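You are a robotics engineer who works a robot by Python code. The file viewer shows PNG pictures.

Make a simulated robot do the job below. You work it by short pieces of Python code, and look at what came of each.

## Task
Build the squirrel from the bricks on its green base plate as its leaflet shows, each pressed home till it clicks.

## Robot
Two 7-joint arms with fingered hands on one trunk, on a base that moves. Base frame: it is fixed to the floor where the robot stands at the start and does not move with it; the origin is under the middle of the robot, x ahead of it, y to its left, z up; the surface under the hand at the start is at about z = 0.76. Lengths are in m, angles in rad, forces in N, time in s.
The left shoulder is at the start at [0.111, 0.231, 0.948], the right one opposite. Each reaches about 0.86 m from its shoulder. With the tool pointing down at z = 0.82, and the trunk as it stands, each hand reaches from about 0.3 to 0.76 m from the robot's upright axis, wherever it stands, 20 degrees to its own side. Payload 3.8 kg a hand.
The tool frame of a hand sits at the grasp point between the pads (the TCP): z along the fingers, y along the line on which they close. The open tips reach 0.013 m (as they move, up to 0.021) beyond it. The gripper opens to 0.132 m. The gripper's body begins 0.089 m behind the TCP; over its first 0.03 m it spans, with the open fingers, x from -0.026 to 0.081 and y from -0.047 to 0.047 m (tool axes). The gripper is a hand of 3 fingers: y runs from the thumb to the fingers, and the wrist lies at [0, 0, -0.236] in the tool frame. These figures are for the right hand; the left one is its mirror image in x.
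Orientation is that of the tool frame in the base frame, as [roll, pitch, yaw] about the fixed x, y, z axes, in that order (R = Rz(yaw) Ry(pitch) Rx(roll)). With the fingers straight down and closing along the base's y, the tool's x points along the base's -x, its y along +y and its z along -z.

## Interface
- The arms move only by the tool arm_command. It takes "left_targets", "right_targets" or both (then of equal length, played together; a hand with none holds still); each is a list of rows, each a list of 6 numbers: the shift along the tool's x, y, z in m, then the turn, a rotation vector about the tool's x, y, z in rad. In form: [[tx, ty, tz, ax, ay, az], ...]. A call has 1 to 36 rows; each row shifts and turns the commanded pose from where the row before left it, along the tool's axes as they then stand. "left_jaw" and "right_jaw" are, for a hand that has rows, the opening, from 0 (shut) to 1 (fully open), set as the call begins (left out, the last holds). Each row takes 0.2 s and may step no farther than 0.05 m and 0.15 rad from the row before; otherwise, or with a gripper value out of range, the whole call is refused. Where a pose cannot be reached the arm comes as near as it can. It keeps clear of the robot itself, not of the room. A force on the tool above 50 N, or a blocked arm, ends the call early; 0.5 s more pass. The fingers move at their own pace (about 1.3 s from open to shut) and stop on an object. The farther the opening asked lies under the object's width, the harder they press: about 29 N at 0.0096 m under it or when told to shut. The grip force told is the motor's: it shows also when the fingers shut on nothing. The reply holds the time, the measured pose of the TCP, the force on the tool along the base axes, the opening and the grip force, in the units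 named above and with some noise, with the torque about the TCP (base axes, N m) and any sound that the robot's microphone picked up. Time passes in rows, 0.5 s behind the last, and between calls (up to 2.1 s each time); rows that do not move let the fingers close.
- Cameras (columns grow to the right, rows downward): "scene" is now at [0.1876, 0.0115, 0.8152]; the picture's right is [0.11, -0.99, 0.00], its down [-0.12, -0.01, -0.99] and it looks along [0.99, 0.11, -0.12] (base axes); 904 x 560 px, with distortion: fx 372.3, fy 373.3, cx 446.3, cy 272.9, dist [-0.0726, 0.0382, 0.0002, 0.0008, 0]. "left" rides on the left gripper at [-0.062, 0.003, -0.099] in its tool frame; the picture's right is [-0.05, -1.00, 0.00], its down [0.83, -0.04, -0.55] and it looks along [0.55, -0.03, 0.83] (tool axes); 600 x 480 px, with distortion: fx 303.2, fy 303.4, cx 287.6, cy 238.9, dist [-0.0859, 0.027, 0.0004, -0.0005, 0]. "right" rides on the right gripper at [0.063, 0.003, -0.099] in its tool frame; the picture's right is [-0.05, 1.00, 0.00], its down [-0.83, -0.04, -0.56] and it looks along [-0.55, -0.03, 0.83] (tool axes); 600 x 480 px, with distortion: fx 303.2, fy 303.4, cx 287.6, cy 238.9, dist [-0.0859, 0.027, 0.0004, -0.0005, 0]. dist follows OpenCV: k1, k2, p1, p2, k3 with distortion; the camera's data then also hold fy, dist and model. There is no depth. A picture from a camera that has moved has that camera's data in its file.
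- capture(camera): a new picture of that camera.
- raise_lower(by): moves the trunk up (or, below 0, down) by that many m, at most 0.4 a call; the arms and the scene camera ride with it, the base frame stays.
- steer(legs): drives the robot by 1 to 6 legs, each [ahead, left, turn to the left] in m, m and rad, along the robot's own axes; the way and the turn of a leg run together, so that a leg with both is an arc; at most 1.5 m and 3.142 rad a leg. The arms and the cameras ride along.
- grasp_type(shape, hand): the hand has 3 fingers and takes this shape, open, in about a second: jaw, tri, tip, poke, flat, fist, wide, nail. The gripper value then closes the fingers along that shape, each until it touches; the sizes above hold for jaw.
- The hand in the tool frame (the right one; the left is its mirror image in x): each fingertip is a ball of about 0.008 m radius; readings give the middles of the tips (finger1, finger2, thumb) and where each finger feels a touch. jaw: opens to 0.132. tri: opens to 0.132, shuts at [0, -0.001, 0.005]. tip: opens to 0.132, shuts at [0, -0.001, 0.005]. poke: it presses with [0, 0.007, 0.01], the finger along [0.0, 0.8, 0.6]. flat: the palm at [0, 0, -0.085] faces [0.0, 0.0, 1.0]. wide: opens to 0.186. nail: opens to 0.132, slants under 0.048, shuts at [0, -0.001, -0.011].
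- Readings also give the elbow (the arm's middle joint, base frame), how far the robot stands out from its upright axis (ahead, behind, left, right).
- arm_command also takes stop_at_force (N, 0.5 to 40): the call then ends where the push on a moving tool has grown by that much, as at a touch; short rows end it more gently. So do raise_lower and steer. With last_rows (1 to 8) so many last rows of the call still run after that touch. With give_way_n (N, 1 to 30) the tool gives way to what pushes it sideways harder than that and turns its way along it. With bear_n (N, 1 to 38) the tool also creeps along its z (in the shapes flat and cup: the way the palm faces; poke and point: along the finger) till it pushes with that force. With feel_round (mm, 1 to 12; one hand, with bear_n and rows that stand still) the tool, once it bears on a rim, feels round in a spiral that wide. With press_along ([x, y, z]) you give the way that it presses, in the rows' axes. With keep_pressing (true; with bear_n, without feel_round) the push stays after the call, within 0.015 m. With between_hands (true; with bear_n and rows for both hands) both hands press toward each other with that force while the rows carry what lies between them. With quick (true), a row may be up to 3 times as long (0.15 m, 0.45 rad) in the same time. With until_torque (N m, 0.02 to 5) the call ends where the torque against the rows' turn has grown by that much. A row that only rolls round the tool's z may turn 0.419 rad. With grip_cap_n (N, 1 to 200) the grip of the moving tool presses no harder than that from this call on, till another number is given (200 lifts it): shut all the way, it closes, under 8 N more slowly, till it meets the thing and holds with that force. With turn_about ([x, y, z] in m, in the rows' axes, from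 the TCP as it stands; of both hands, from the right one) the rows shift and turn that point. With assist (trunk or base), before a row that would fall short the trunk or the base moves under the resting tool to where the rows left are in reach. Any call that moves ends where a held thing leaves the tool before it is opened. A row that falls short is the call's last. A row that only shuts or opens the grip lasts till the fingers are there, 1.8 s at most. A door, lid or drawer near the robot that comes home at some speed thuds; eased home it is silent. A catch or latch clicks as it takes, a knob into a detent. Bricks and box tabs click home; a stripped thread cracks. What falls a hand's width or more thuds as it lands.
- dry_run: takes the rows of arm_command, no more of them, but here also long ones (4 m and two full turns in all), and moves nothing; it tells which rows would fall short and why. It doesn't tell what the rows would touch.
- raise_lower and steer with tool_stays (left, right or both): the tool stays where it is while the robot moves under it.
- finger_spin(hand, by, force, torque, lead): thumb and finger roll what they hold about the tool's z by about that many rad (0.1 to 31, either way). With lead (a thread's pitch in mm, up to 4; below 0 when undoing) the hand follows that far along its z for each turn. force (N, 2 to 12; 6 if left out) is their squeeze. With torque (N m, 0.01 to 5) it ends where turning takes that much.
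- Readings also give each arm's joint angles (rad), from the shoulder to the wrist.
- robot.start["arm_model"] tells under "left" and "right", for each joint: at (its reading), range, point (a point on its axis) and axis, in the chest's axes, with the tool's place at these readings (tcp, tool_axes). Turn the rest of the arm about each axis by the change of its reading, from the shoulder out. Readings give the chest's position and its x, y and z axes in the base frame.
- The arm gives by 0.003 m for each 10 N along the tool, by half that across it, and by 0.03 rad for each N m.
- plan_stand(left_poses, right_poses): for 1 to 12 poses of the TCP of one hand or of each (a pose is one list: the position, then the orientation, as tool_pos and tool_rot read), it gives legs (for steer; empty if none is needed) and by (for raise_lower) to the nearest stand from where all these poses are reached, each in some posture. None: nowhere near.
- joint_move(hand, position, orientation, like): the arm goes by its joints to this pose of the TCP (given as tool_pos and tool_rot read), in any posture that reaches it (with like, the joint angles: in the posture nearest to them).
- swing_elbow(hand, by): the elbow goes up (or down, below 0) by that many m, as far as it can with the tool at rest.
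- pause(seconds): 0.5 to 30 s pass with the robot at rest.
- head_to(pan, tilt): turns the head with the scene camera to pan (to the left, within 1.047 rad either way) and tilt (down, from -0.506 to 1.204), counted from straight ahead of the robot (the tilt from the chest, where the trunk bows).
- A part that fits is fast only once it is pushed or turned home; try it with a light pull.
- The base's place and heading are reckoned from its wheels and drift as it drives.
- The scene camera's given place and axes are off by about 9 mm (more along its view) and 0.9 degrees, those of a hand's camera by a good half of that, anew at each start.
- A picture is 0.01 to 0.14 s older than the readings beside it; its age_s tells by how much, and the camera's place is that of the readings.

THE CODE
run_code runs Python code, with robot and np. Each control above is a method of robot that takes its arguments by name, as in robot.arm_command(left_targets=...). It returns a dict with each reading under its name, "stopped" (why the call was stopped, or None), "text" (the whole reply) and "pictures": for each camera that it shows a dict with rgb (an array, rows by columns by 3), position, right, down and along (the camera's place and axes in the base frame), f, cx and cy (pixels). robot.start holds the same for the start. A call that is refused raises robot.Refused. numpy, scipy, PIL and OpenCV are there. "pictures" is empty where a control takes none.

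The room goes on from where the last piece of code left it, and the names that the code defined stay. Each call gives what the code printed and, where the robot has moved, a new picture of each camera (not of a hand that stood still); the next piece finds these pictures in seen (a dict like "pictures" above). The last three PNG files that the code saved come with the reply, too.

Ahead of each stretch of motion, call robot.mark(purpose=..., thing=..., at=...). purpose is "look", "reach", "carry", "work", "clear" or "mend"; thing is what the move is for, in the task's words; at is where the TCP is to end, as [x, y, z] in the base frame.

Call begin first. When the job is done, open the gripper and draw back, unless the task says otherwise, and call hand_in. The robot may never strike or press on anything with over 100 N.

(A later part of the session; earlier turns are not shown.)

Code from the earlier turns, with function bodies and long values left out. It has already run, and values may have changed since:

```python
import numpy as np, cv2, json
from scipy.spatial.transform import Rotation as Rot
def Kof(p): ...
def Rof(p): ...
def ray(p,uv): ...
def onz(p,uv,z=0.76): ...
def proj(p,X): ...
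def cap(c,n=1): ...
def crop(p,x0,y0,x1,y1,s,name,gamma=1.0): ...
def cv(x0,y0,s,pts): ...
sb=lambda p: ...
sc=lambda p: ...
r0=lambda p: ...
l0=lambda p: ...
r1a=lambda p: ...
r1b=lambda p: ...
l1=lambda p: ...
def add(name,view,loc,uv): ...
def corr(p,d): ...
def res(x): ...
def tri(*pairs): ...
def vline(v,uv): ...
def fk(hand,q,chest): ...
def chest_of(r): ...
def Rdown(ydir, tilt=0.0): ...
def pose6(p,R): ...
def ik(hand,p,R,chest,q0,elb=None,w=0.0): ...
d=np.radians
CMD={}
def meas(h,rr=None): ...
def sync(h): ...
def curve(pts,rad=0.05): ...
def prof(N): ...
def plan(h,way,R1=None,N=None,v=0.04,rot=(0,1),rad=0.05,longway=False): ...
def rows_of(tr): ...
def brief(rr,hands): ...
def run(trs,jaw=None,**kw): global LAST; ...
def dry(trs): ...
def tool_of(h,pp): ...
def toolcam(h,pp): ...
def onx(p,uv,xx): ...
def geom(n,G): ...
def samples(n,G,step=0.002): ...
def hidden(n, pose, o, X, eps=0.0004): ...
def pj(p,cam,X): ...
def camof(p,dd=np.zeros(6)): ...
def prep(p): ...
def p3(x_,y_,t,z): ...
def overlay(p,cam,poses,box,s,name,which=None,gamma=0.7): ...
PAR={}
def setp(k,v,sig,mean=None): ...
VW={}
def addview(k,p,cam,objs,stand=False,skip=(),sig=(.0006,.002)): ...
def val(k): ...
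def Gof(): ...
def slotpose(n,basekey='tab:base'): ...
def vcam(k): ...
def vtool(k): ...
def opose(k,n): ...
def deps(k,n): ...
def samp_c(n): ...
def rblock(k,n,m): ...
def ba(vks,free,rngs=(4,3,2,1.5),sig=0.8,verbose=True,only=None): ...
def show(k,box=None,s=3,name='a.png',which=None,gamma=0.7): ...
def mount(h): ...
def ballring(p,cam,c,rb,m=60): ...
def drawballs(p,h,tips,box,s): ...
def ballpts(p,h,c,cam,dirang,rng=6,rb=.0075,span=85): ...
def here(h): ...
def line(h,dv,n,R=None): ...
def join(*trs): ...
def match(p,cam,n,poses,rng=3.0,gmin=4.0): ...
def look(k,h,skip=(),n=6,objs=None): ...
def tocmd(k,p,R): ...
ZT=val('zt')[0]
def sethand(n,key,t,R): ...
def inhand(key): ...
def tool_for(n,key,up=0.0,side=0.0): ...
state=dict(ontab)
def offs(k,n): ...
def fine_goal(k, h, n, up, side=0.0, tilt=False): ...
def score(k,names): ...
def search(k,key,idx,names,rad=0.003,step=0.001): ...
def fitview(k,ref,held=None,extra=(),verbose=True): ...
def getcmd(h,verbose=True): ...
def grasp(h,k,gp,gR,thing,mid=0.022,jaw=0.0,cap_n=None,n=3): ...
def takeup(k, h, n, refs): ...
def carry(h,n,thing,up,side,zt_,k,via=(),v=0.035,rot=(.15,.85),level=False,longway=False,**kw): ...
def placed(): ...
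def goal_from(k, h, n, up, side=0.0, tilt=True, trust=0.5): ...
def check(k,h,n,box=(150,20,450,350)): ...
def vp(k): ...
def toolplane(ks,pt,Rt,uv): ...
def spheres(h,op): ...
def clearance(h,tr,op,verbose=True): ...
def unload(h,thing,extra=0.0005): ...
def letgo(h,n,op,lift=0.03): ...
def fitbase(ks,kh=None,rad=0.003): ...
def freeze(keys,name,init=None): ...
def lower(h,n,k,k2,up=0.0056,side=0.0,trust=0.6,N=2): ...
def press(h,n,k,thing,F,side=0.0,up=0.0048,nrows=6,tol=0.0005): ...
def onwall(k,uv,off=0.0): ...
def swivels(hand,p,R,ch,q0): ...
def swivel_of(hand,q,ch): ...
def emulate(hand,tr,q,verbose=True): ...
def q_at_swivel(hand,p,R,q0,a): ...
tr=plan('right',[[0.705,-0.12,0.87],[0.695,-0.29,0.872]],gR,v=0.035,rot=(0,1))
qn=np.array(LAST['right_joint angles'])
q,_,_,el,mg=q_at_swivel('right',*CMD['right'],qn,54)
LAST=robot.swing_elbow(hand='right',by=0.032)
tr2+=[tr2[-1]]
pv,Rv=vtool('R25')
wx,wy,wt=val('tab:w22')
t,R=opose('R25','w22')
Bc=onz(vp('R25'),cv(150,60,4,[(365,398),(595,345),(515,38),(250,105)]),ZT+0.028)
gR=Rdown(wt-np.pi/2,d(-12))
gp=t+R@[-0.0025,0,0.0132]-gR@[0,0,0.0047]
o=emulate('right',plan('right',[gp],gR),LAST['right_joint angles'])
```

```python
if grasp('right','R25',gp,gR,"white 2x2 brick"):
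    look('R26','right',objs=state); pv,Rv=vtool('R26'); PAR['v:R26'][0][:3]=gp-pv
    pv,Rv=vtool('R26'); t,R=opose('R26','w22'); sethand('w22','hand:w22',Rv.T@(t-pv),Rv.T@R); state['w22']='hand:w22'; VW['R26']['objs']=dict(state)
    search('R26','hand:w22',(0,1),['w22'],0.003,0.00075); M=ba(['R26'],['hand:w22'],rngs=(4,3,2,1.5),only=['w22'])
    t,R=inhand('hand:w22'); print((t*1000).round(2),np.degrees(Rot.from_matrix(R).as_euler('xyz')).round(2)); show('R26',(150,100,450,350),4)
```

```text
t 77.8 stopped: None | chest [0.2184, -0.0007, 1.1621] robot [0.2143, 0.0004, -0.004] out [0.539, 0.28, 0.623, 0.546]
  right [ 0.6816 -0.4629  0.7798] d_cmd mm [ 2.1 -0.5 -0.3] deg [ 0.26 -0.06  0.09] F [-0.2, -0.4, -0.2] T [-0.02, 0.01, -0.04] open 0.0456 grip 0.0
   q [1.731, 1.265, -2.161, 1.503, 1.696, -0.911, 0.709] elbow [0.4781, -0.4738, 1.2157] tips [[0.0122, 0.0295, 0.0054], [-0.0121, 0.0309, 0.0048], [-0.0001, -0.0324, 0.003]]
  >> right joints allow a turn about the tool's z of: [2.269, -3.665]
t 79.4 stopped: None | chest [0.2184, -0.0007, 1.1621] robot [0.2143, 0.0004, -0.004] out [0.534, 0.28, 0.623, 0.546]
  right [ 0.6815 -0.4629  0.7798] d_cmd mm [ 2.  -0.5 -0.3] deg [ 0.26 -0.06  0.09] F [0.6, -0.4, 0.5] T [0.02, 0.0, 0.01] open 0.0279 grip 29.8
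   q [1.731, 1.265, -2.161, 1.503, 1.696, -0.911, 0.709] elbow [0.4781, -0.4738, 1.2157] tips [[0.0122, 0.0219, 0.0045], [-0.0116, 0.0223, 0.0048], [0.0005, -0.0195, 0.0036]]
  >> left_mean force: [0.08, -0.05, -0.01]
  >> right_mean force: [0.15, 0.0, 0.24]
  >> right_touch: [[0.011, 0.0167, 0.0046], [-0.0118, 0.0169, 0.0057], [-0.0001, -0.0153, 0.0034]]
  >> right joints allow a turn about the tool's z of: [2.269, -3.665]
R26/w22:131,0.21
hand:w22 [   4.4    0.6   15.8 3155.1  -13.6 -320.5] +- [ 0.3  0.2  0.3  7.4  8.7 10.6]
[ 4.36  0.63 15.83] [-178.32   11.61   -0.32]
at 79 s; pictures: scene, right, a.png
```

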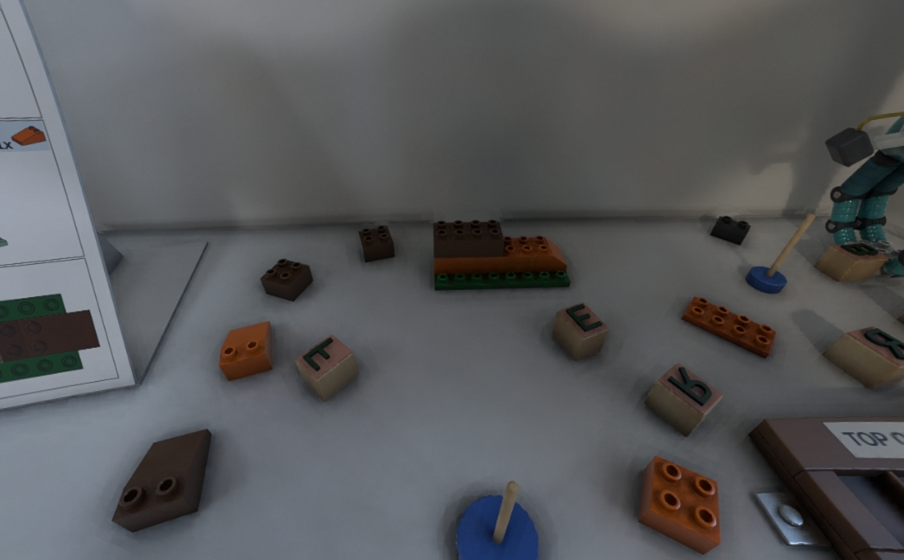

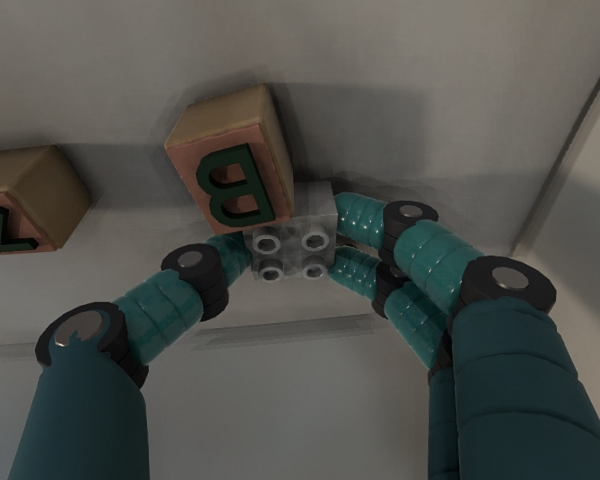

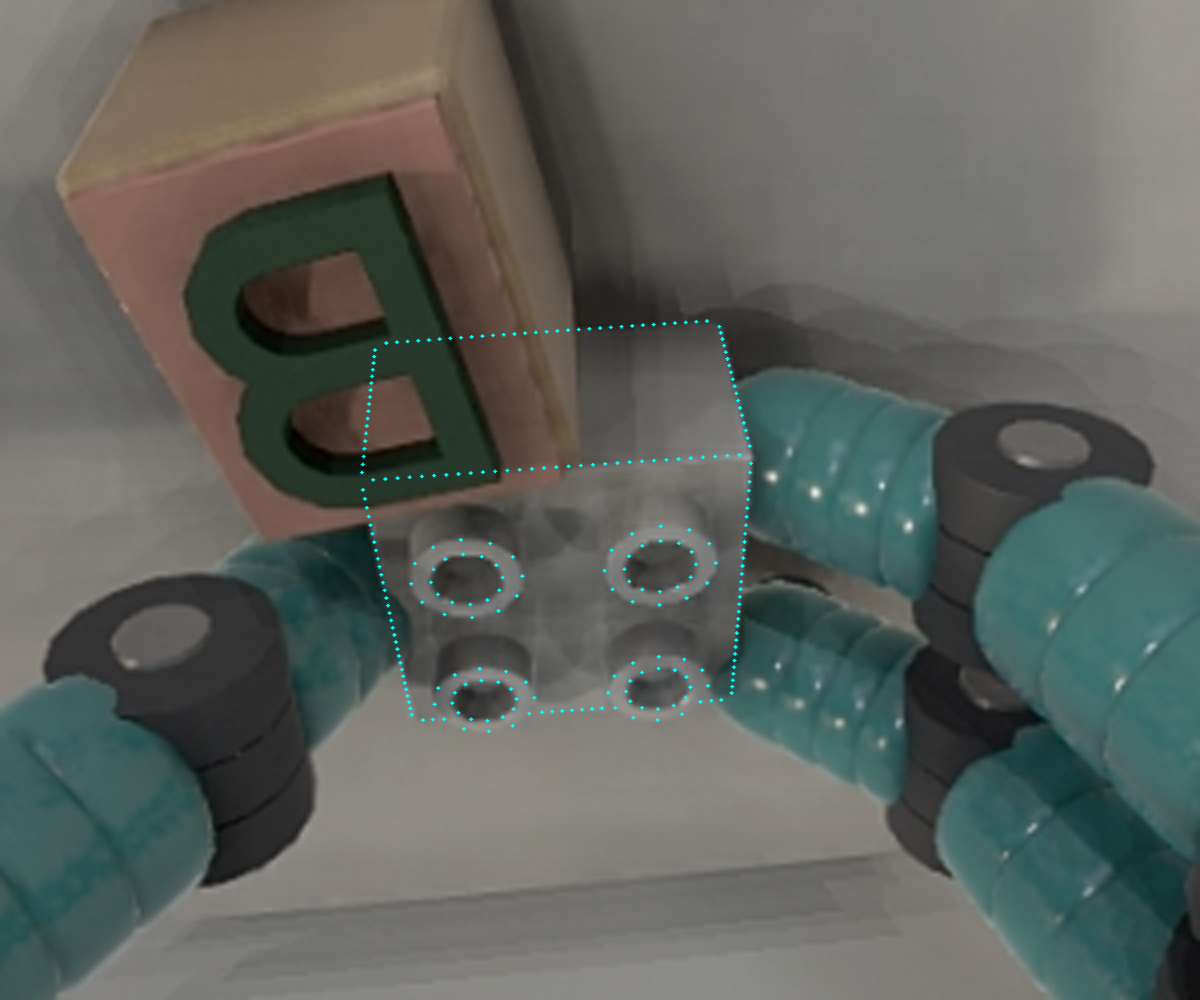

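```python
def carry(h,n,thing,up,side,zt_,k,first=None,v=0.035,rot=(.15,.85),longway=False,op=0.03,minclear=0.008,rad=0.04,**kw):
    gp,gR=tool_for(n,state[n],up,side); p0=CMD[h][0]
    way=(list(first) if first is not None else [[p0[0],p0[1],zt_]])+([[gp[0],gp[1],zt_]] if zt_>gp[2]+0.004 else [])+[gp]
    tr=plan(h,way,gR,v=v,rot=rot,rad=rad,longway=longway); tr+=[tr[-1]]
    print(gp,np.degrees(Rot.from_matrix(gR).as_euler('xyz')))
    c=clearance(h,tr,op); emulate(h,tr,LAST[h+'_joint angles'])
    if c.min()<minclear: print('NOT MOVING'); return False
    robot.mark(purpose="carry", thing=thing, at=[float(v) for v in tool_for(n,state[n])[0]])
    rr=run({h:tr},**kw); look(k,h,objs=state); return True
p0=CMD['right'][0]
if carry('right','w22',"white 2x2 brick",0.0075,-0.0032,0.872,'R27',first=[p0+[0,-0.002,0.05],[0.69,-0.39,0.882],[0.70,-0.29,0.882]]):
    M=fitview('R27',placed(),'w22'); show('R27',(150,20,450,350),3.5)
```

```text
[ 0.7136 -0.1033  0.8108] [178.2143  11.5908  85.7281]
clear mm: back wall 27 right wall 77 sticks 27 rows 18
  end q [ 1.91  0.57 -1.99  1.46  1.75 -1.11  1.27] elbow [ 0.583 -0.266  1.213] swivel 37 min elbow-wall mm 4 end 224
t 83.4 stopped: None | chest [0.2184, 0.0005, 1.1602] robot [0.2143, 0.0004, -0.004] out [0.563, 0.28, 0.623, 0.339]
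  right [ 0.715  -0.1021  0.8097] d_cmd mm [ 1.4  1.2 -1.1] deg [ 0.19  0.02 -0.08] F [-0.6, -0.7, 0.2] T [0.0, 0.01, -0.01] open 0.0278 grip 28.2
   q [1.915, 0.572, -1.981, 1.456, 1.751, -1.117, 1.267] elbow [0.586, -0.268, 1.2097] tips [[0.0122, 0.0219, 0.0045], [-0.0116, 0.0223, 0.0048], [0.0005, -0.0195, 0.0036]]
  >> right_touch: [[0.0111, 0.0177, 0.0049], [-0.0115, 0.0172, 0.0048], [0.0, -0.0148, 0.0031]]
  >> right joints allow a turn about the tool's z of: [1.745, -4.189]
R27 b24:206,0.26 w22:127,0.25 base:235,0.32
   vision-cmd mm [ 1.63  0.53 -0.57] deg [ 0.11 -0.21 -0.35]
   in hand [ 4.31  0.86 15.83] [-178.94   11.74   -0.62]
R27 w22 off (u,v,z) mm [-2.6  -1.88  6.95] deg [-0.77 -0.25 -0.05]
at 83 s; pictures: scene, right, a.png
```

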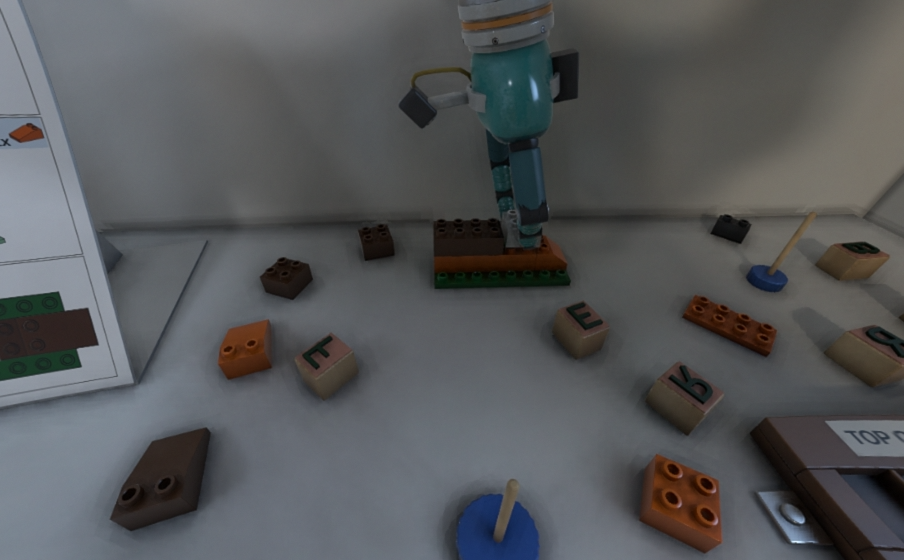

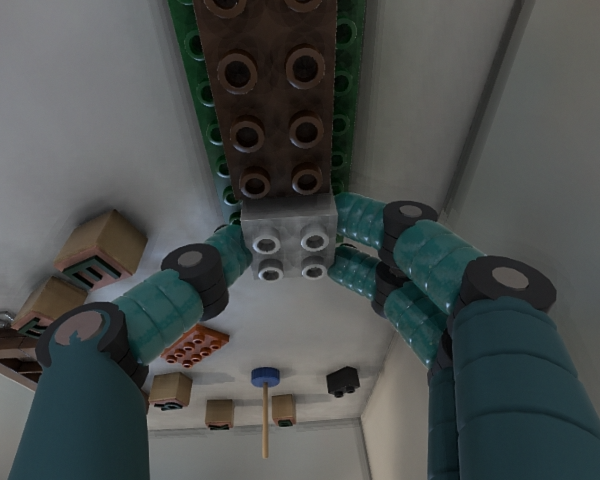

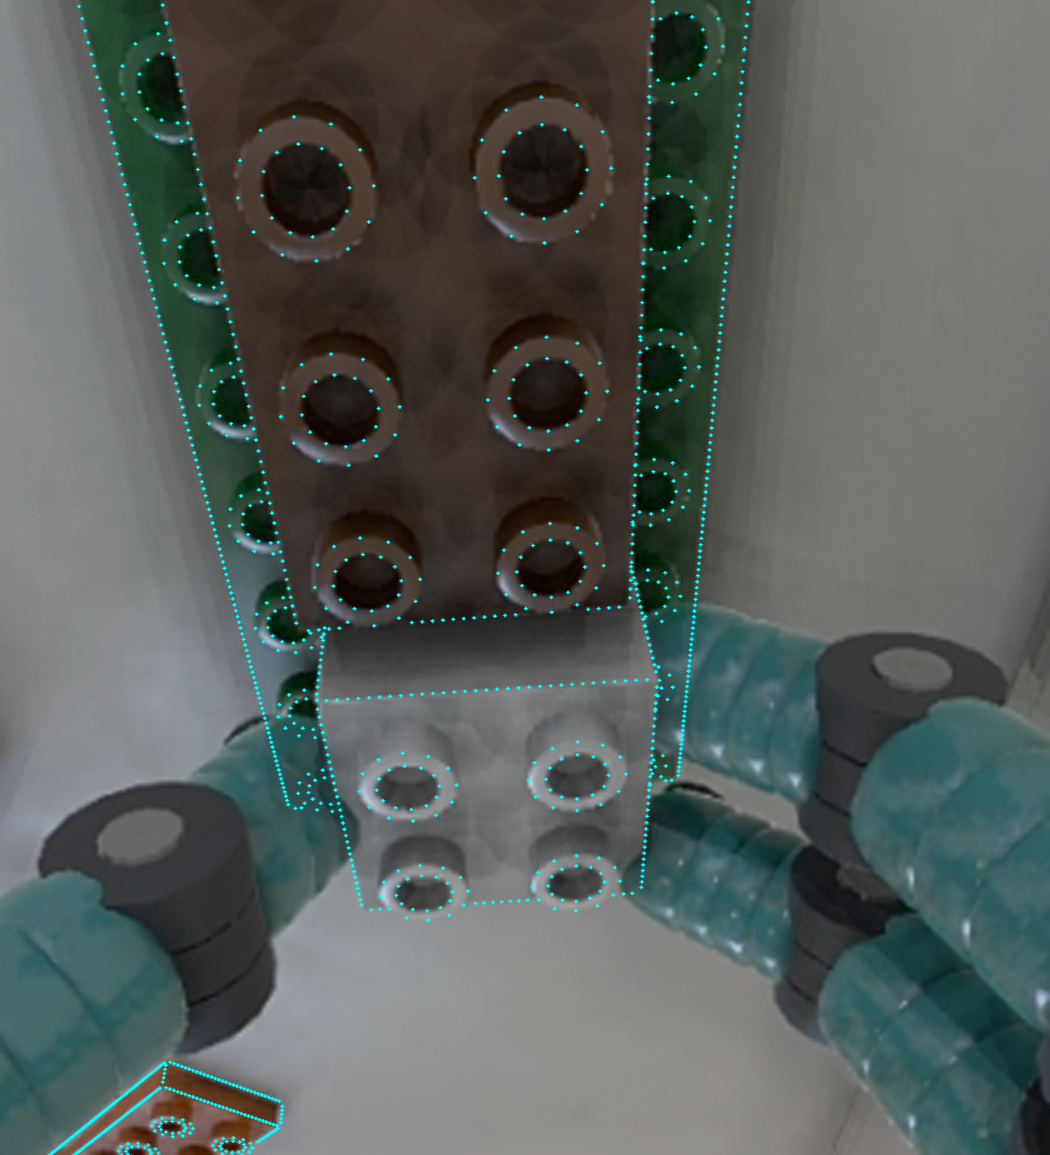

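```python
lower('right','w22','R27','R28',up=0.0056,side=-0.0004,trust=0.9)
ok=press('right','w22','R28',"white 2x2 brick",19,side=-0.0002,nrows=6,tol=0.0007)
check('R29','right','w22')
```

```text
t 84.3 stopped: None | chest [0.2184, 0.0005, 1.1602] robot [0.2143, 0.0004, -0.004] out [0.562, 0.28, 0.623, 0.336]
  right [ 0.7159 -0.1017  0.8091] d_cmd mm [ 3.7 -0.8 -0.3] deg [-0.07  0.   -0.17] F [0.3, -0.4, -0.1] T [0.01, -0.04, 0.0] open 0.0278 grip 29.4
   q [1.909, 0.562, -1.977, 1.442, 1.763, -1.133, 1.257] elbow [0.585, -0.2618, 1.2088] tips [[0.0122, 0.0219, 0.0045], [-0.0116, 0.0223, 0.0048], [0.0005, -0.0195, 0.0036]]
  >> right_touch: [[0.011, 0.0172, 0.0041], [-0.012, 0.0172, 0.0054], [0.0, -0.015, 0.003]]
  >> right joints allow a turn about the tool's z of: [1.745, -4.189]
R28 b24:212,0.27 w22:126,0.23 base:225,0.27
   vision-cmd mm [ 0.32 -0.59 -0.75] deg [-0.13 -0.23 -0.33]
   in hand [ 4.21  0.75 15.96] [-178.7    11.75   -0.45]
R28 w22 off (u,v,z) mm [-1.72  1.17  5.25] deg [ 0.18  0.22 -0.15]
t 85.0 stopped: None | chest [0.2184, 0.0004, 1.1602] robot [0.2143, 0.0004, -0.004] out [0.562, 0.28, 0.623, 0.337]
  right [ 0.7152 -0.1009  0.8084] d_cmd mm [ 1.8 -1.4 -0.5] deg [ 0.08  0.34 -0.06] F [0.7, -0.2, 0.4] T [0.0, 0.01, 0.0] open 0.0278 grip 29.1
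   q [1.908, 0.564, -1.974, 1.442, 1.761, -1.129, 1.248] elbow [0.5825, -0.2652, 1.2078] tips [[0.0122, 0.0219, 0.0045], [-0.0116, 0.0223, 0.0048], [0.0005, -0.0195, 0.0036]]
  >> right_touch: [[0.0113, 0.0178, 0.0057], [-0.0124, 0.018, 0.0051], [-0.0001, -0.0151, 0.0037]]
  >> right joints allow a turn about the tool's z of: [1.745, -4.189]
t 86.3 stopped: None | chest [0.2192, -0.0007, 1.1607] robot [0.2142, 0.0004, -0.004] out [0.562, 0.28, 0.623, 0.335]
  right [ 0.7158 -0.1019  0.8026] d_cmd mm [ 2.4 -2.4 -6.3] deg [-0.06 -0.05 -0.04] F [-3.3, -4.5, 19.2] T [-0.05, -0.02, -0.02] open 0.0283 grip 29.1
   q [1.89, 0.552, -1.974, 1.422, 1.749, -1.126, 1.25] elbow [0.5843, -0.2603, 1.2021] tips [[0.0125, 0.022, 0.0046], [-0.0115, 0.0218, 0.0034], [0.0005, -0.0195, 0.0036]]
  >> left_mean force: [0.36, 0.11, -0.12]
  >> right_mean force: [-2.04, -2.51, 12.05]
  >> right_touch: [[0.0106, 0.0168, 0.0044], [-0.0123, 0.0173, 0.0045], [-0.0007, -0.0147, 0.0024]]
  >> right joints allow a turn about the tool's z of: [1.745, -4.189]
  >> heard: click
R29 b24:216,0.27 w22:116,0.22 base:202,0.30
   vision-cmd mm [-1.79  1.62 -0.94] deg [-0.09 -0.17 -0.16]
   in hand [ 3.65  0.52 15.02] [-178.93   11.58   -0.54]
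R29 w22 off (u,v,z) mm [-0.74 -0.01 -0.68] deg [-0.21  0.2   0.21]
at 86 s; pictures: scene, right, a.png
```

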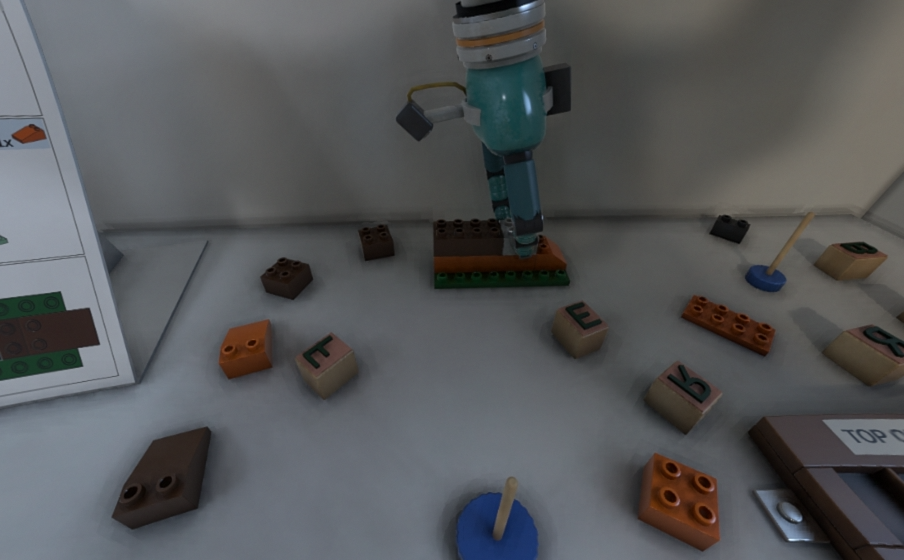

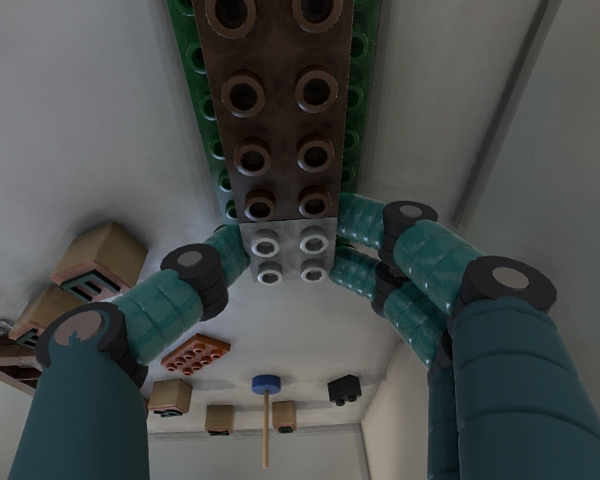

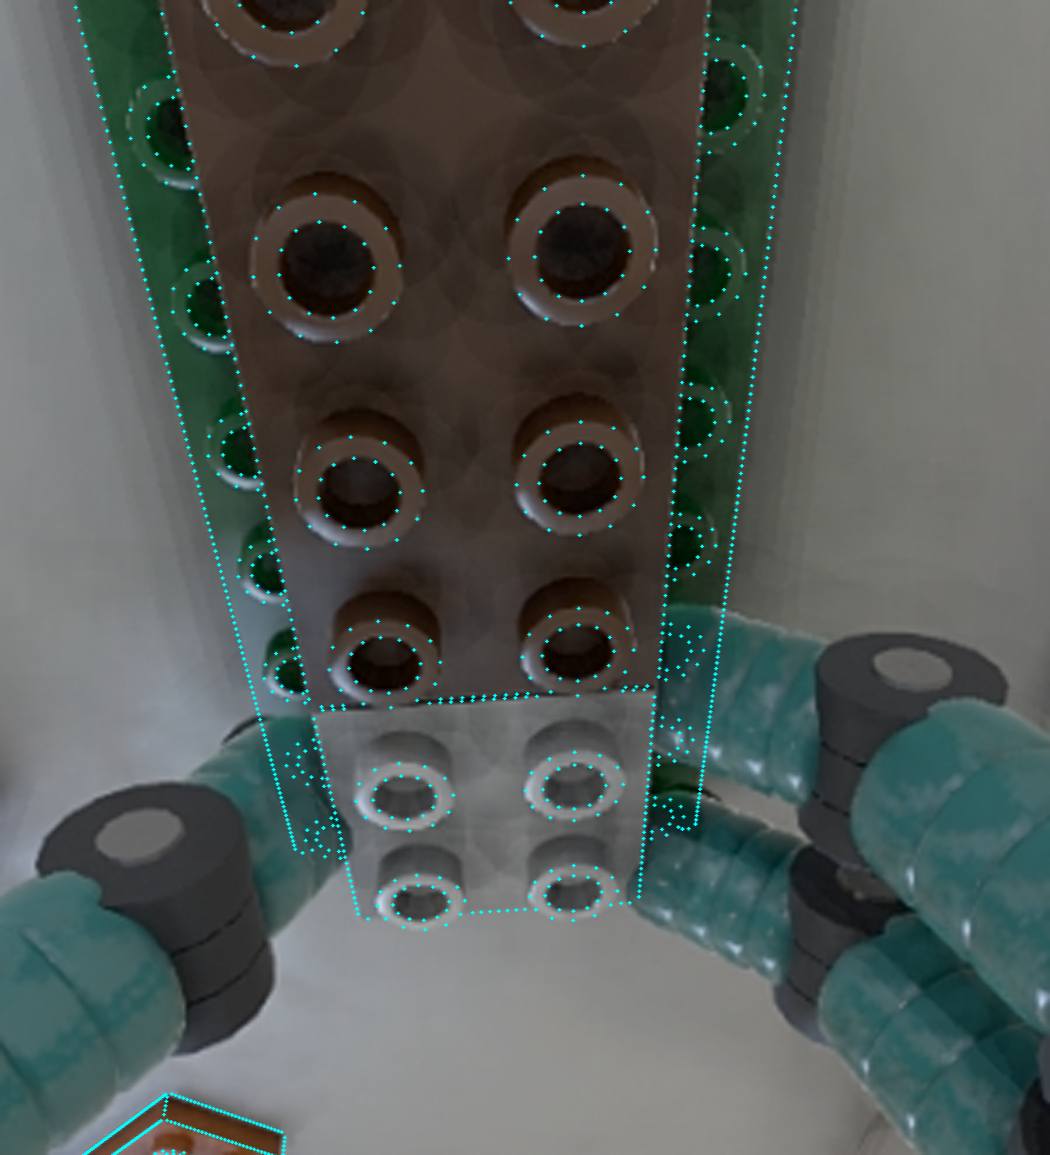

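```python
def settle(h,s=0.6):
    global LAST
    LAST=robot.pause(seconds=s)
unload('right',"white 2x2 brick",0.0005)
letgo('right','w22',0.045,0.03)
ox,oy,ot=val('tab:op24'); uo=np.array([np.cos(ot),np.sin(ot),0]); gR=Rdown(ot-np.pi/2); gp=np.array([ox,oy,0.803])+0.008*uo
tr=plan('right',[[0.68,-0.16,0.845],[gp[0],gp[1],0.84],gp],gR,v=0.035,rot=(0,.75),rad=0.04); tr+=[tr[-1]]
c=clearance('right',tr,0.046); o=emulate('right',tr,LAST['right_joint angles'])
robot.mark(purpose="reach", thing="orange 2x4 plate", at=[float(gp[0]),float(gp[1]),0.774])
if c.min()>0.008:
    rr=run({'right':tr}); settle('right')
    look('R30','right',objs=state); look('S30','scene',objs=state); fitbase('S30')
    M=fitview('R30',['op24']); show('R30',None,2)
```

```text
aim right [ 0.7146 -0.1013  0.7939] - tracked mm [  1.2  -1.8 -15. ]
t 87.0 stopped: None | chest [0.2191, -0.0003, 1.1612] robot [0.2143, 0.0005, -0.002] out [0.562, 0.28, 0.623, 0.336]
  right [ 0.7147 -0.1007  0.8031] d_cmd mm [ 1.3 -1.2  0. ] deg [ 0.11 -0.12 -0.14] F [0.7, 0.3, 2.7] T [0.02, -0.09, -0.02] open 0.0276 grip 28.7
   q [1.895, 0.559, -1.972, 1.436, 1.745, -1.126, 1.258] elbow [0.5866, -0.2659, 1.2016] tips [[0.0118, 0.0223, 0.005], [-0.0121, 0.0215, 0.0051], [0.0005, -0.0195, 0.0036]]
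  >> right_touch: [[0.0117, 0.0171, 0.005], [-0.0116, 0.0166, 0.0046], [-0.0004, -0.0152, 0.0023]]
  >> right joints allow a turn about the tool's z of: [1.745, -4.189]
t 89.0 stopped: None | chest [0.2193, -0.0003, 1.1614] robot [0.2143, 0.0004, -0.004] out [0.566, 0.28, 0.623, 0.344]
  right [ 0.7142 -0.1     0.8339] d_cmd mm [ 0.8 -0.5  0.8] deg [ 0.11 -0.   -0.05] F [0.0, -0.3, -0.1] T [0.04, 0.03, -0.02] open 0.0459 grip 0.0
   q [1.939, 0.597, -1.944, 1.477, 1.77, -1.171, 1.25] elbow [0.5822, -0.271, 1.2212] tips [[0.0127, 0.0307, 0.0051], [-0.0119, 0.0308, 0.0056], [0.0, -0.0308, 0.0043]]
  >> right joints allow a turn about the tool's z of: [1.745, -4.189]
clear mm: back wall 24 right wall 248 sticks 24 rows 12
  end q [ 1.88  1.17 -2.13  2.    1.53 -0.83  1.99] elbow [ 0.504 -0.442  1.241] swivel 38 min elbow-wall mm 40 end 44
t 91.7 stopped: None | chest [0.2183, -0.0005, 1.1603] robot [0.2143, 0.0004, -0.004] out [0.486, 0.28, 0.623, 0.521]
  right [ 0.6242 -0.2584  0.805 ] d_cmd mm [ 1.9 -2.8  2. ] deg [0.24 0.13 0.11] F [-0.4, 0.0, -0.1] T [0.01, -0.01, 0.0] open 0.0459 grip 0.1
   q [1.874, 1.182, -2.119, 1.988, 1.552, -0.833, 1.96] elbow [0.5034, -0.4426, 1.2405] tips [[0.0127, 0.0307, 0.0051], [-0.0119, 0.0308, 0.0056], [0.0, -0.0308, 0.0043]]
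  >> right joints allow a turn about the tool's z of: [1.047, -4.887]
base [ 0.7155 -0.0827  1.5047] moved [-0.5  0.4 -3.3] S30/o26:84,0.29 S30/b24:200,0.29 S30/w22:121,0.27 S30/os22:83,0.28 S30/base:224,0.33
R30 op24:288,0.22
   vision-cmd mm [ 1.75 -1.    0.82] deg [ 0.18 -0.01  0.17]
at 92 s; pictures: scene, right, a.png
```

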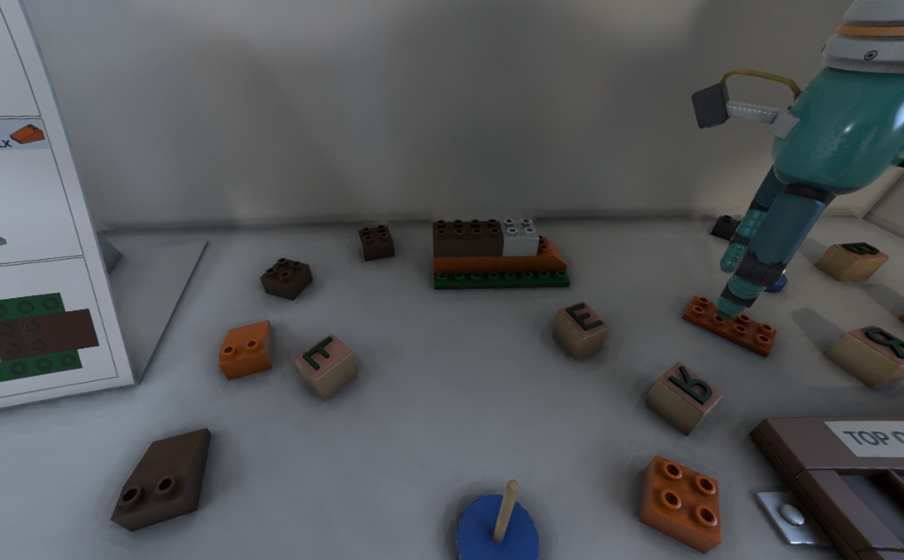

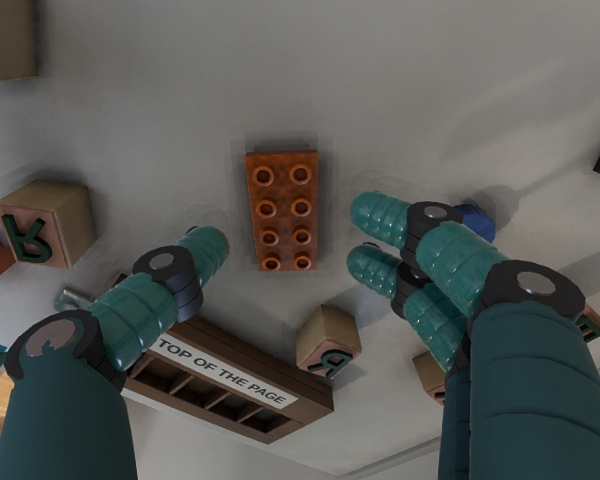

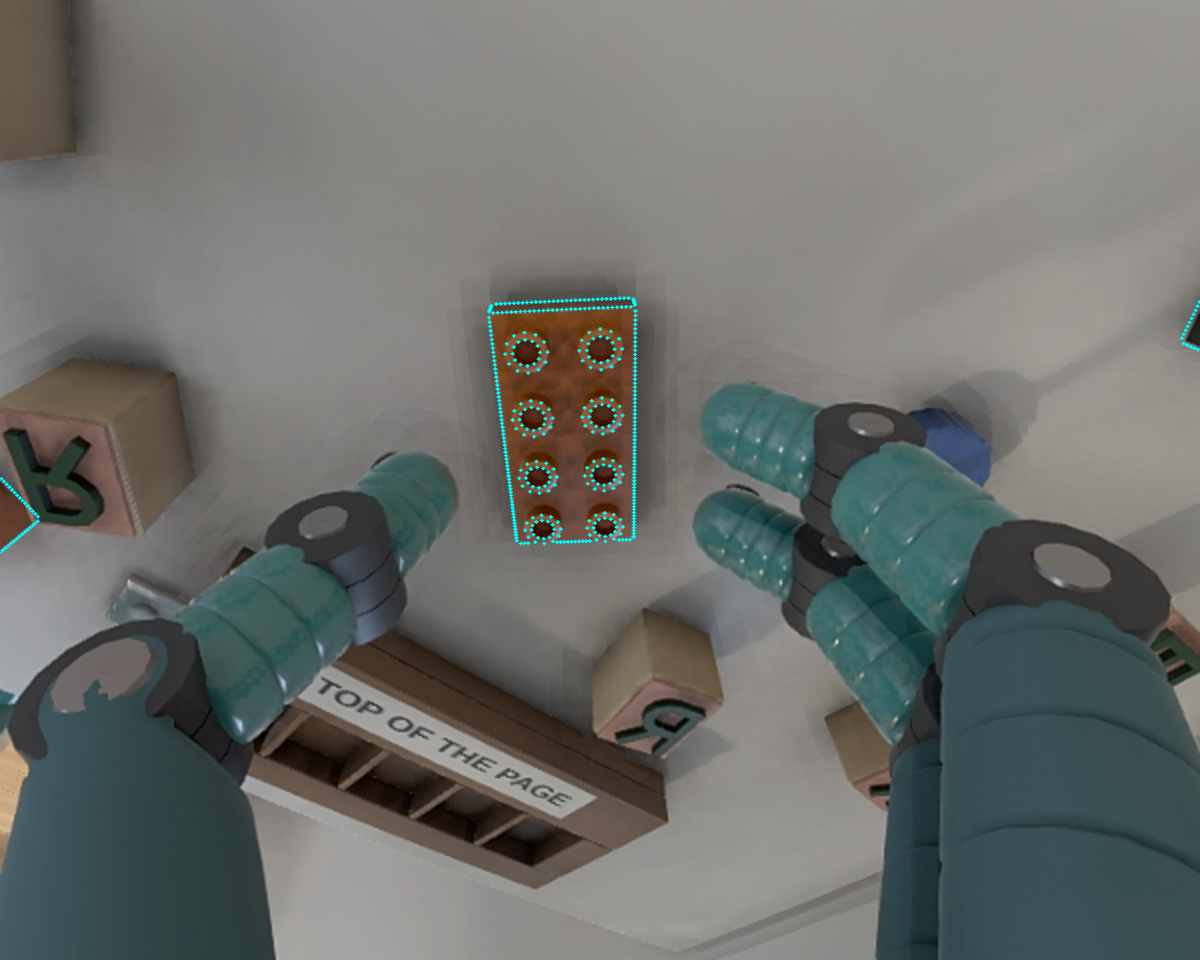

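```python
gp,gR=tocmd('R30',np.array([ox,oy,ZT+0.0108])+0.008*uo,Rdown(ot-np.pi/2))
tr=plan('right',[gp+[0,0,0.02],gp+[0,0,0.005]],gR,v=0.008,rot=(0,.5),rad=.01)
tr+=[(gp+[0,0,z],gR) for z in(0.0035,0.002,0.001,0)]
rr=run({'right':tr},stop_at_force=4)
look('R31','right',objs=state); VW['R31']['cmd']=meas('right'); M=fitview('R31',['op24']); print('tcp above table',vtool('R31')[0][2]-ZT); p=getcmd('right')
```

```text
t 95.1 stopped: stopped in row 10 (right hand): the force on the tool changed by as much as was asked; the commanded pose now lies on the row's line, as far along as the tool got | chest [0.2196, -0.0008, 1.16] robot [0.2143, 0.0004, -0.004] out [0.484, 0.28, 0.623, 0.511]
  right [ 0.6225 -0.256   0.7739] d_cmd mm [ 1.9 -1.4  2.6] deg [-0.04  0.1  -0.24] F [-0.4, -0.8, 0.4] T [-0.02, -0.03, -0.01] open 0.0461 grip 0.0
   q [1.834, 1.126, -2.15, 1.957, 1.492, -0.782, 2.021] elbow [0.5141, -0.4338, 1.2236] tips [[0.0127, 0.0307, 0.0051], [-0.0119, 0.0308, 0.0056], [0.0, -0.0308, 0.0043]]
  >> right_touch: [[0.0145, 0.0312, 0.0141], -, -]
  >> right joints allow a turn about the tool's z of: [0.873, -4.887]
  >> stopped in row 10 (right hand): the force on the tool changed by as much as was asked; the commanded pose now lies on the row's line, as far along as the tool got
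R31 op24:287,0.25
   vision-cmd mm [-0.69  0.65  0.02] deg [-0.04 -0.13  0.02]
tcp above table 0.012614593091826776
aim right [ 0.622  -0.2562  0.7736] - tracked mm [ 1.4 -1.6  2.3]
at 95 s; pictures: scene, right
```

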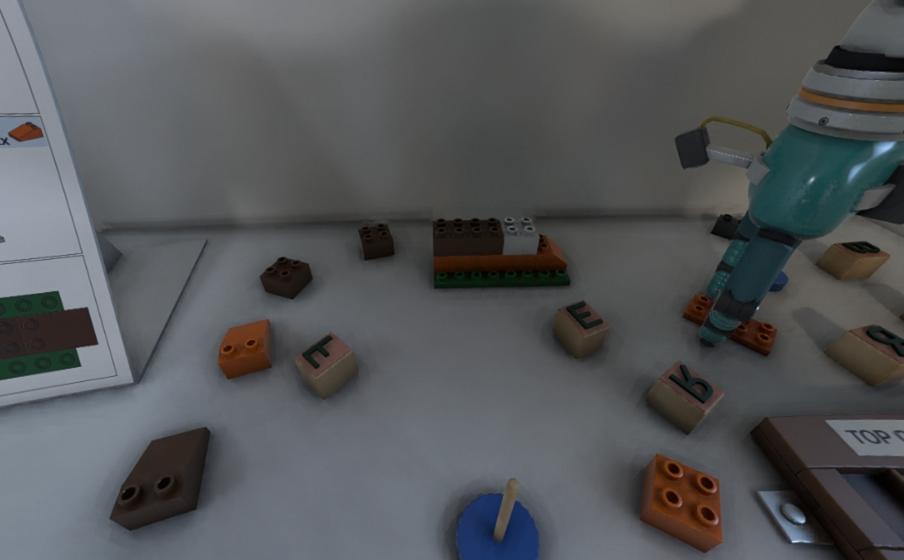

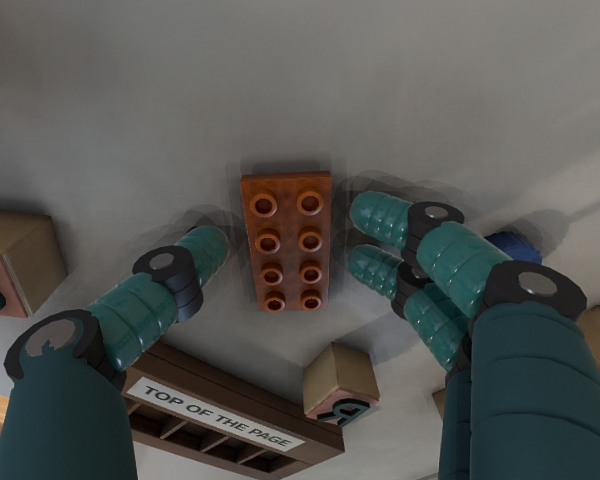

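```python
CMD['right']=(np.r_[CMD['right'][0][:2],p[2]+0.0008],CMD['right'][1])
p0,R0_=CMD['right']
rr=run({'right':plan('right',[p0-[0,0,0.0016]],R0_@Rot.from_rotvec([d(-2.0),0,0]).as_matrix(),N=1)})
rr=run({'right':line('right',[0,0,0],3)},jaw={'right':0.0})
def takeup(k,h,n,box=(150,100,450,350),name='a.png'):
    look(k,h,objs=state); pv,Rv=vtool(k); PAR['v:'+k][0][:3]=0.5*(meas(h)[0]-pv)
    pv,Rv=vtool(k); t,R=opose(k,n); key='hand:'+n; sethand(n,key,Rv.T@(t-pv),Rv.T@R)
    state[n]=key; VW[k]['objs']=dict(state)
    search(k,key,(0,1),[n],0.003,0.00075); M=ba([k],[key],rngs=(5,3,2,1.5),only=[n],verbose=False)
    t,R=inhand(key); print('   in hand',(t*1000).round(2),np.degrees(Rot.from_matrix(R).as_euler('xyz')).round(2),[(len(m['w']),np.median(abs(rblock(k,n,m))).round(2)) for _,_,m in M]); show(k,box,3.5,name)
    return t,R
t,R=takeup('R32','right','op24')
```

```text
t 95.8 stopped: None | chest [0.2195, -0.0006, 1.1601] robot [0.2143, 0.0004, -0.004] out [0.48, 0.28, 0.623, 0.509]
  right [ 0.6228 -0.2554  0.7757] d_cmd mm [ 2.2 -0.8  2.9] deg [ 0.44  0.07 -0.18] F [0.5, 0.6, 5.4] T [0.11, 0.1, -0.01] open 0.0442 grip 0.1
   q [1.841, 1.121, -2.157, 1.979, 1.433, -0.787, 2.084] elbow [0.514, -0.4322, 1.2248] tips [[0.0122, 0.0309, 0.0058], [-0.0119, 0.0308, 0.0056], [-0.0004, -0.0299, 0.004]]
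  >> right_touch: [-, -, [-0.001, -0.0347, 0.0146]]
  >> right joints allow a turn about the tool's z of: [0.873, -5.061]
t 97.5 stopped: None | chest [0.2192, -0.0005, 1.16] robot [0.2143, 0.0004, -0.004] out [0.48, 0.28, 0.623, 0.508]
  right [ 0.6214 -0.2548  0.7744] d_cmd mm [ 0.8 -0.2  1.6] deg [ 0.44  0.07 -0.18] F [-2.0, 1.8, 5.4] T [0.04, 0.01, -0.02] open 0.0256 grip 4.9
   q [1.841, 1.119, -2.157, 1.981, 1.433, -0.787, 2.087] elbow [0.5172, -0.4325, 1.2267] tips [[0.0123, 0.0179, 0.0055], [-0.0128, 0.0189, 0.0049], [0.0002, -0.023, 0.0043]]
  >> left_mean force: [0.01, 0.19, -0.17]
  >> right_mean force: [-1.14, 1.06, 5.87]
  >> right_touch: [[0.0114, 0.013, 0.0094], [-0.0115, 0.014, 0.0091], [-0.0004, -0.0183, 0.0086]]
  >> right joints allow a turn about the tool's z of: [0.873, -5.061]
   in hand [-9.05 -1.65 13.38] [-178.     -0.18   -4.44] [(257, np.float64(0.25))]
at 98 s; pictures: scene, right, a.png
```

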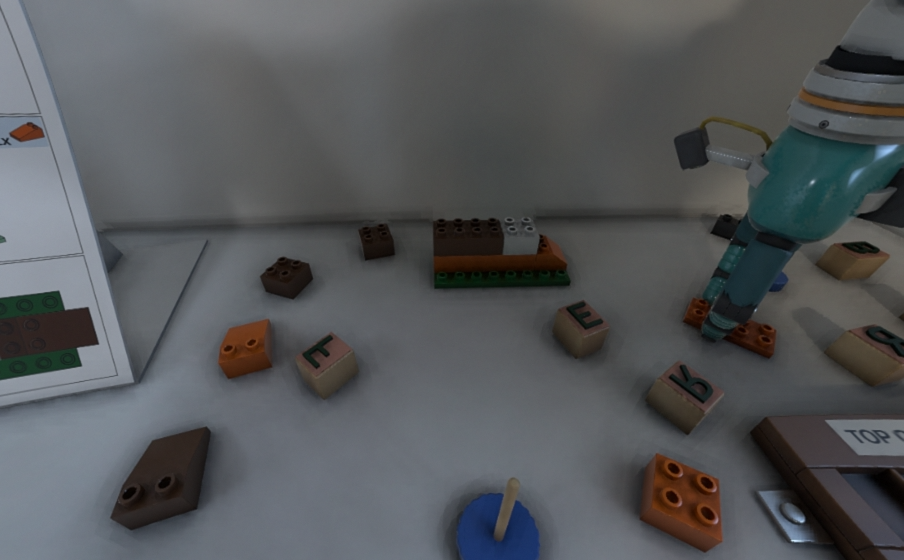

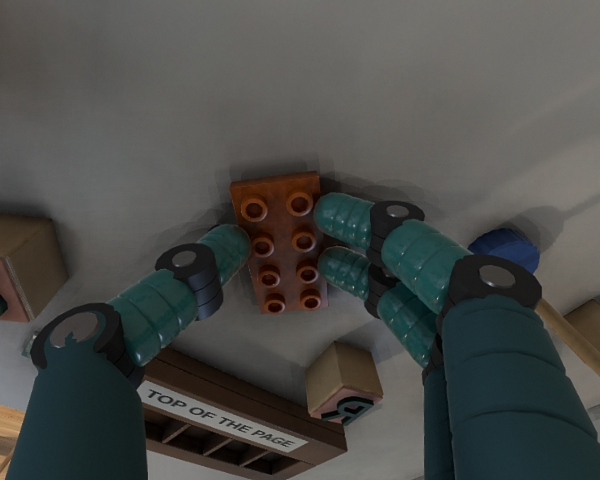

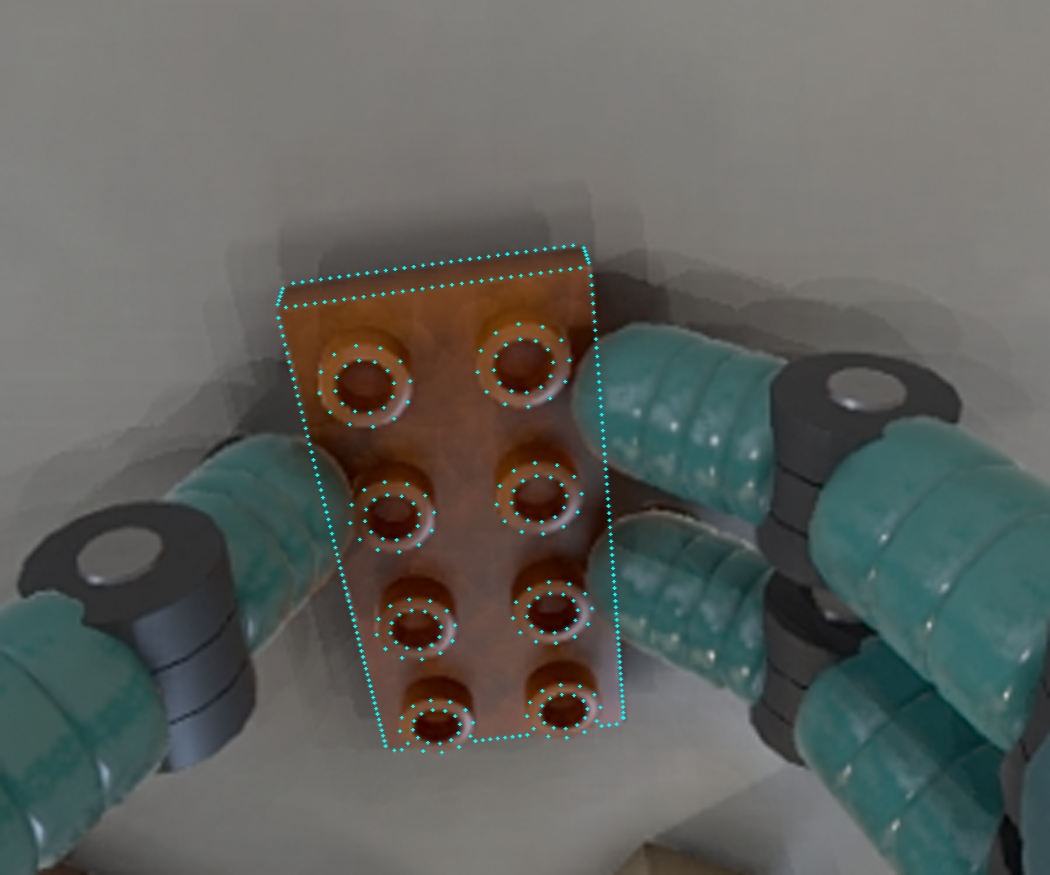

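```python
gp,gR=tool_for('op24','hand:op24',0.013,0.0); p0=CMD['right'][0]
tr=line('right',[0,0,0.003],1); CMD['right']=tr[-1]; tr=join(tr,line('right',[0,0,0.006],1)); CMD['right']=tr[-1]
tr=join(tr,plan('right',[[p0[0],p0[1],0.84],[gp[0],gp[1],0.842],gp],gR,v=0.03,rot=(.2,.85),rad=0.04)); tr+=[tr[-1]]
CMD['right']=tr[0]; c=clearance('right',tr,0.03); print(gp)
robot.mark(purpose="carry", thing="orange 2x4 plate", at=[float(v) for v in gp-[0,0,0.013]])
rr=run({'right':tr}); settle('right'); look('R33','right',objs=state)
M=fitview('R33',placed(),'op24'); show('R33',(150,20,450,350),3.5)
```

```text
clear mm: back wall 24 right wall 252 sticks 26 rows 14
[ 0.7169 -0.09    0.8326]
t 98.8 stopped: stopped in row 5 (right hand): the held thing left the tool; the commanded pose is now the measured one | chest [0.2199, -0.0008, 1.16] robot [0.2143, 0.0004, -0.004] out [0.481, 0.28, 0.623, 0.513]
  right [ 0.6227 -0.2557  0.7888] d_cmd mm [ -94.2 -165.7  -43.8] deg [ -0.2   0.1 -40.7] F [0.7, 0.1, 0.2] T [-0.01, 0.02, 0.03] open 0.0072 grip 0.1
   q [1.864, 1.145, -2.143, 2.0, 1.452, -0.817, 2.072] elbow [0.5115, -0.4368, 1.233] tips [[0.0116, 0.01, 0.0054], [-0.0121, 0.0123, 0.0049], [-0.0003, -0.0139, 0.0049]]
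  >> right joints allow a turn about the tool's z of: [0.873, -5.061]
  >> stopped in row 5 (right hand): the held thing left the tool; the commanded pose is now the measured one
R33 o26:7,0.93 w22:21,3.22 os22:10,1.10
   vision-cmd mm [-22.81 -44.98 -91.5 ] deg [  0.53  -0.24 -41.12]
   in hand [-8.1   0.89 13.02] [-178.08   -0.11   -0.34]
R33 op24 off (u,v,z) mm [-44.01  22.62 -78.12] deg [ -0.33  -0.73 -45.22]
at 99 s; pictures: scene, right, a.png
```

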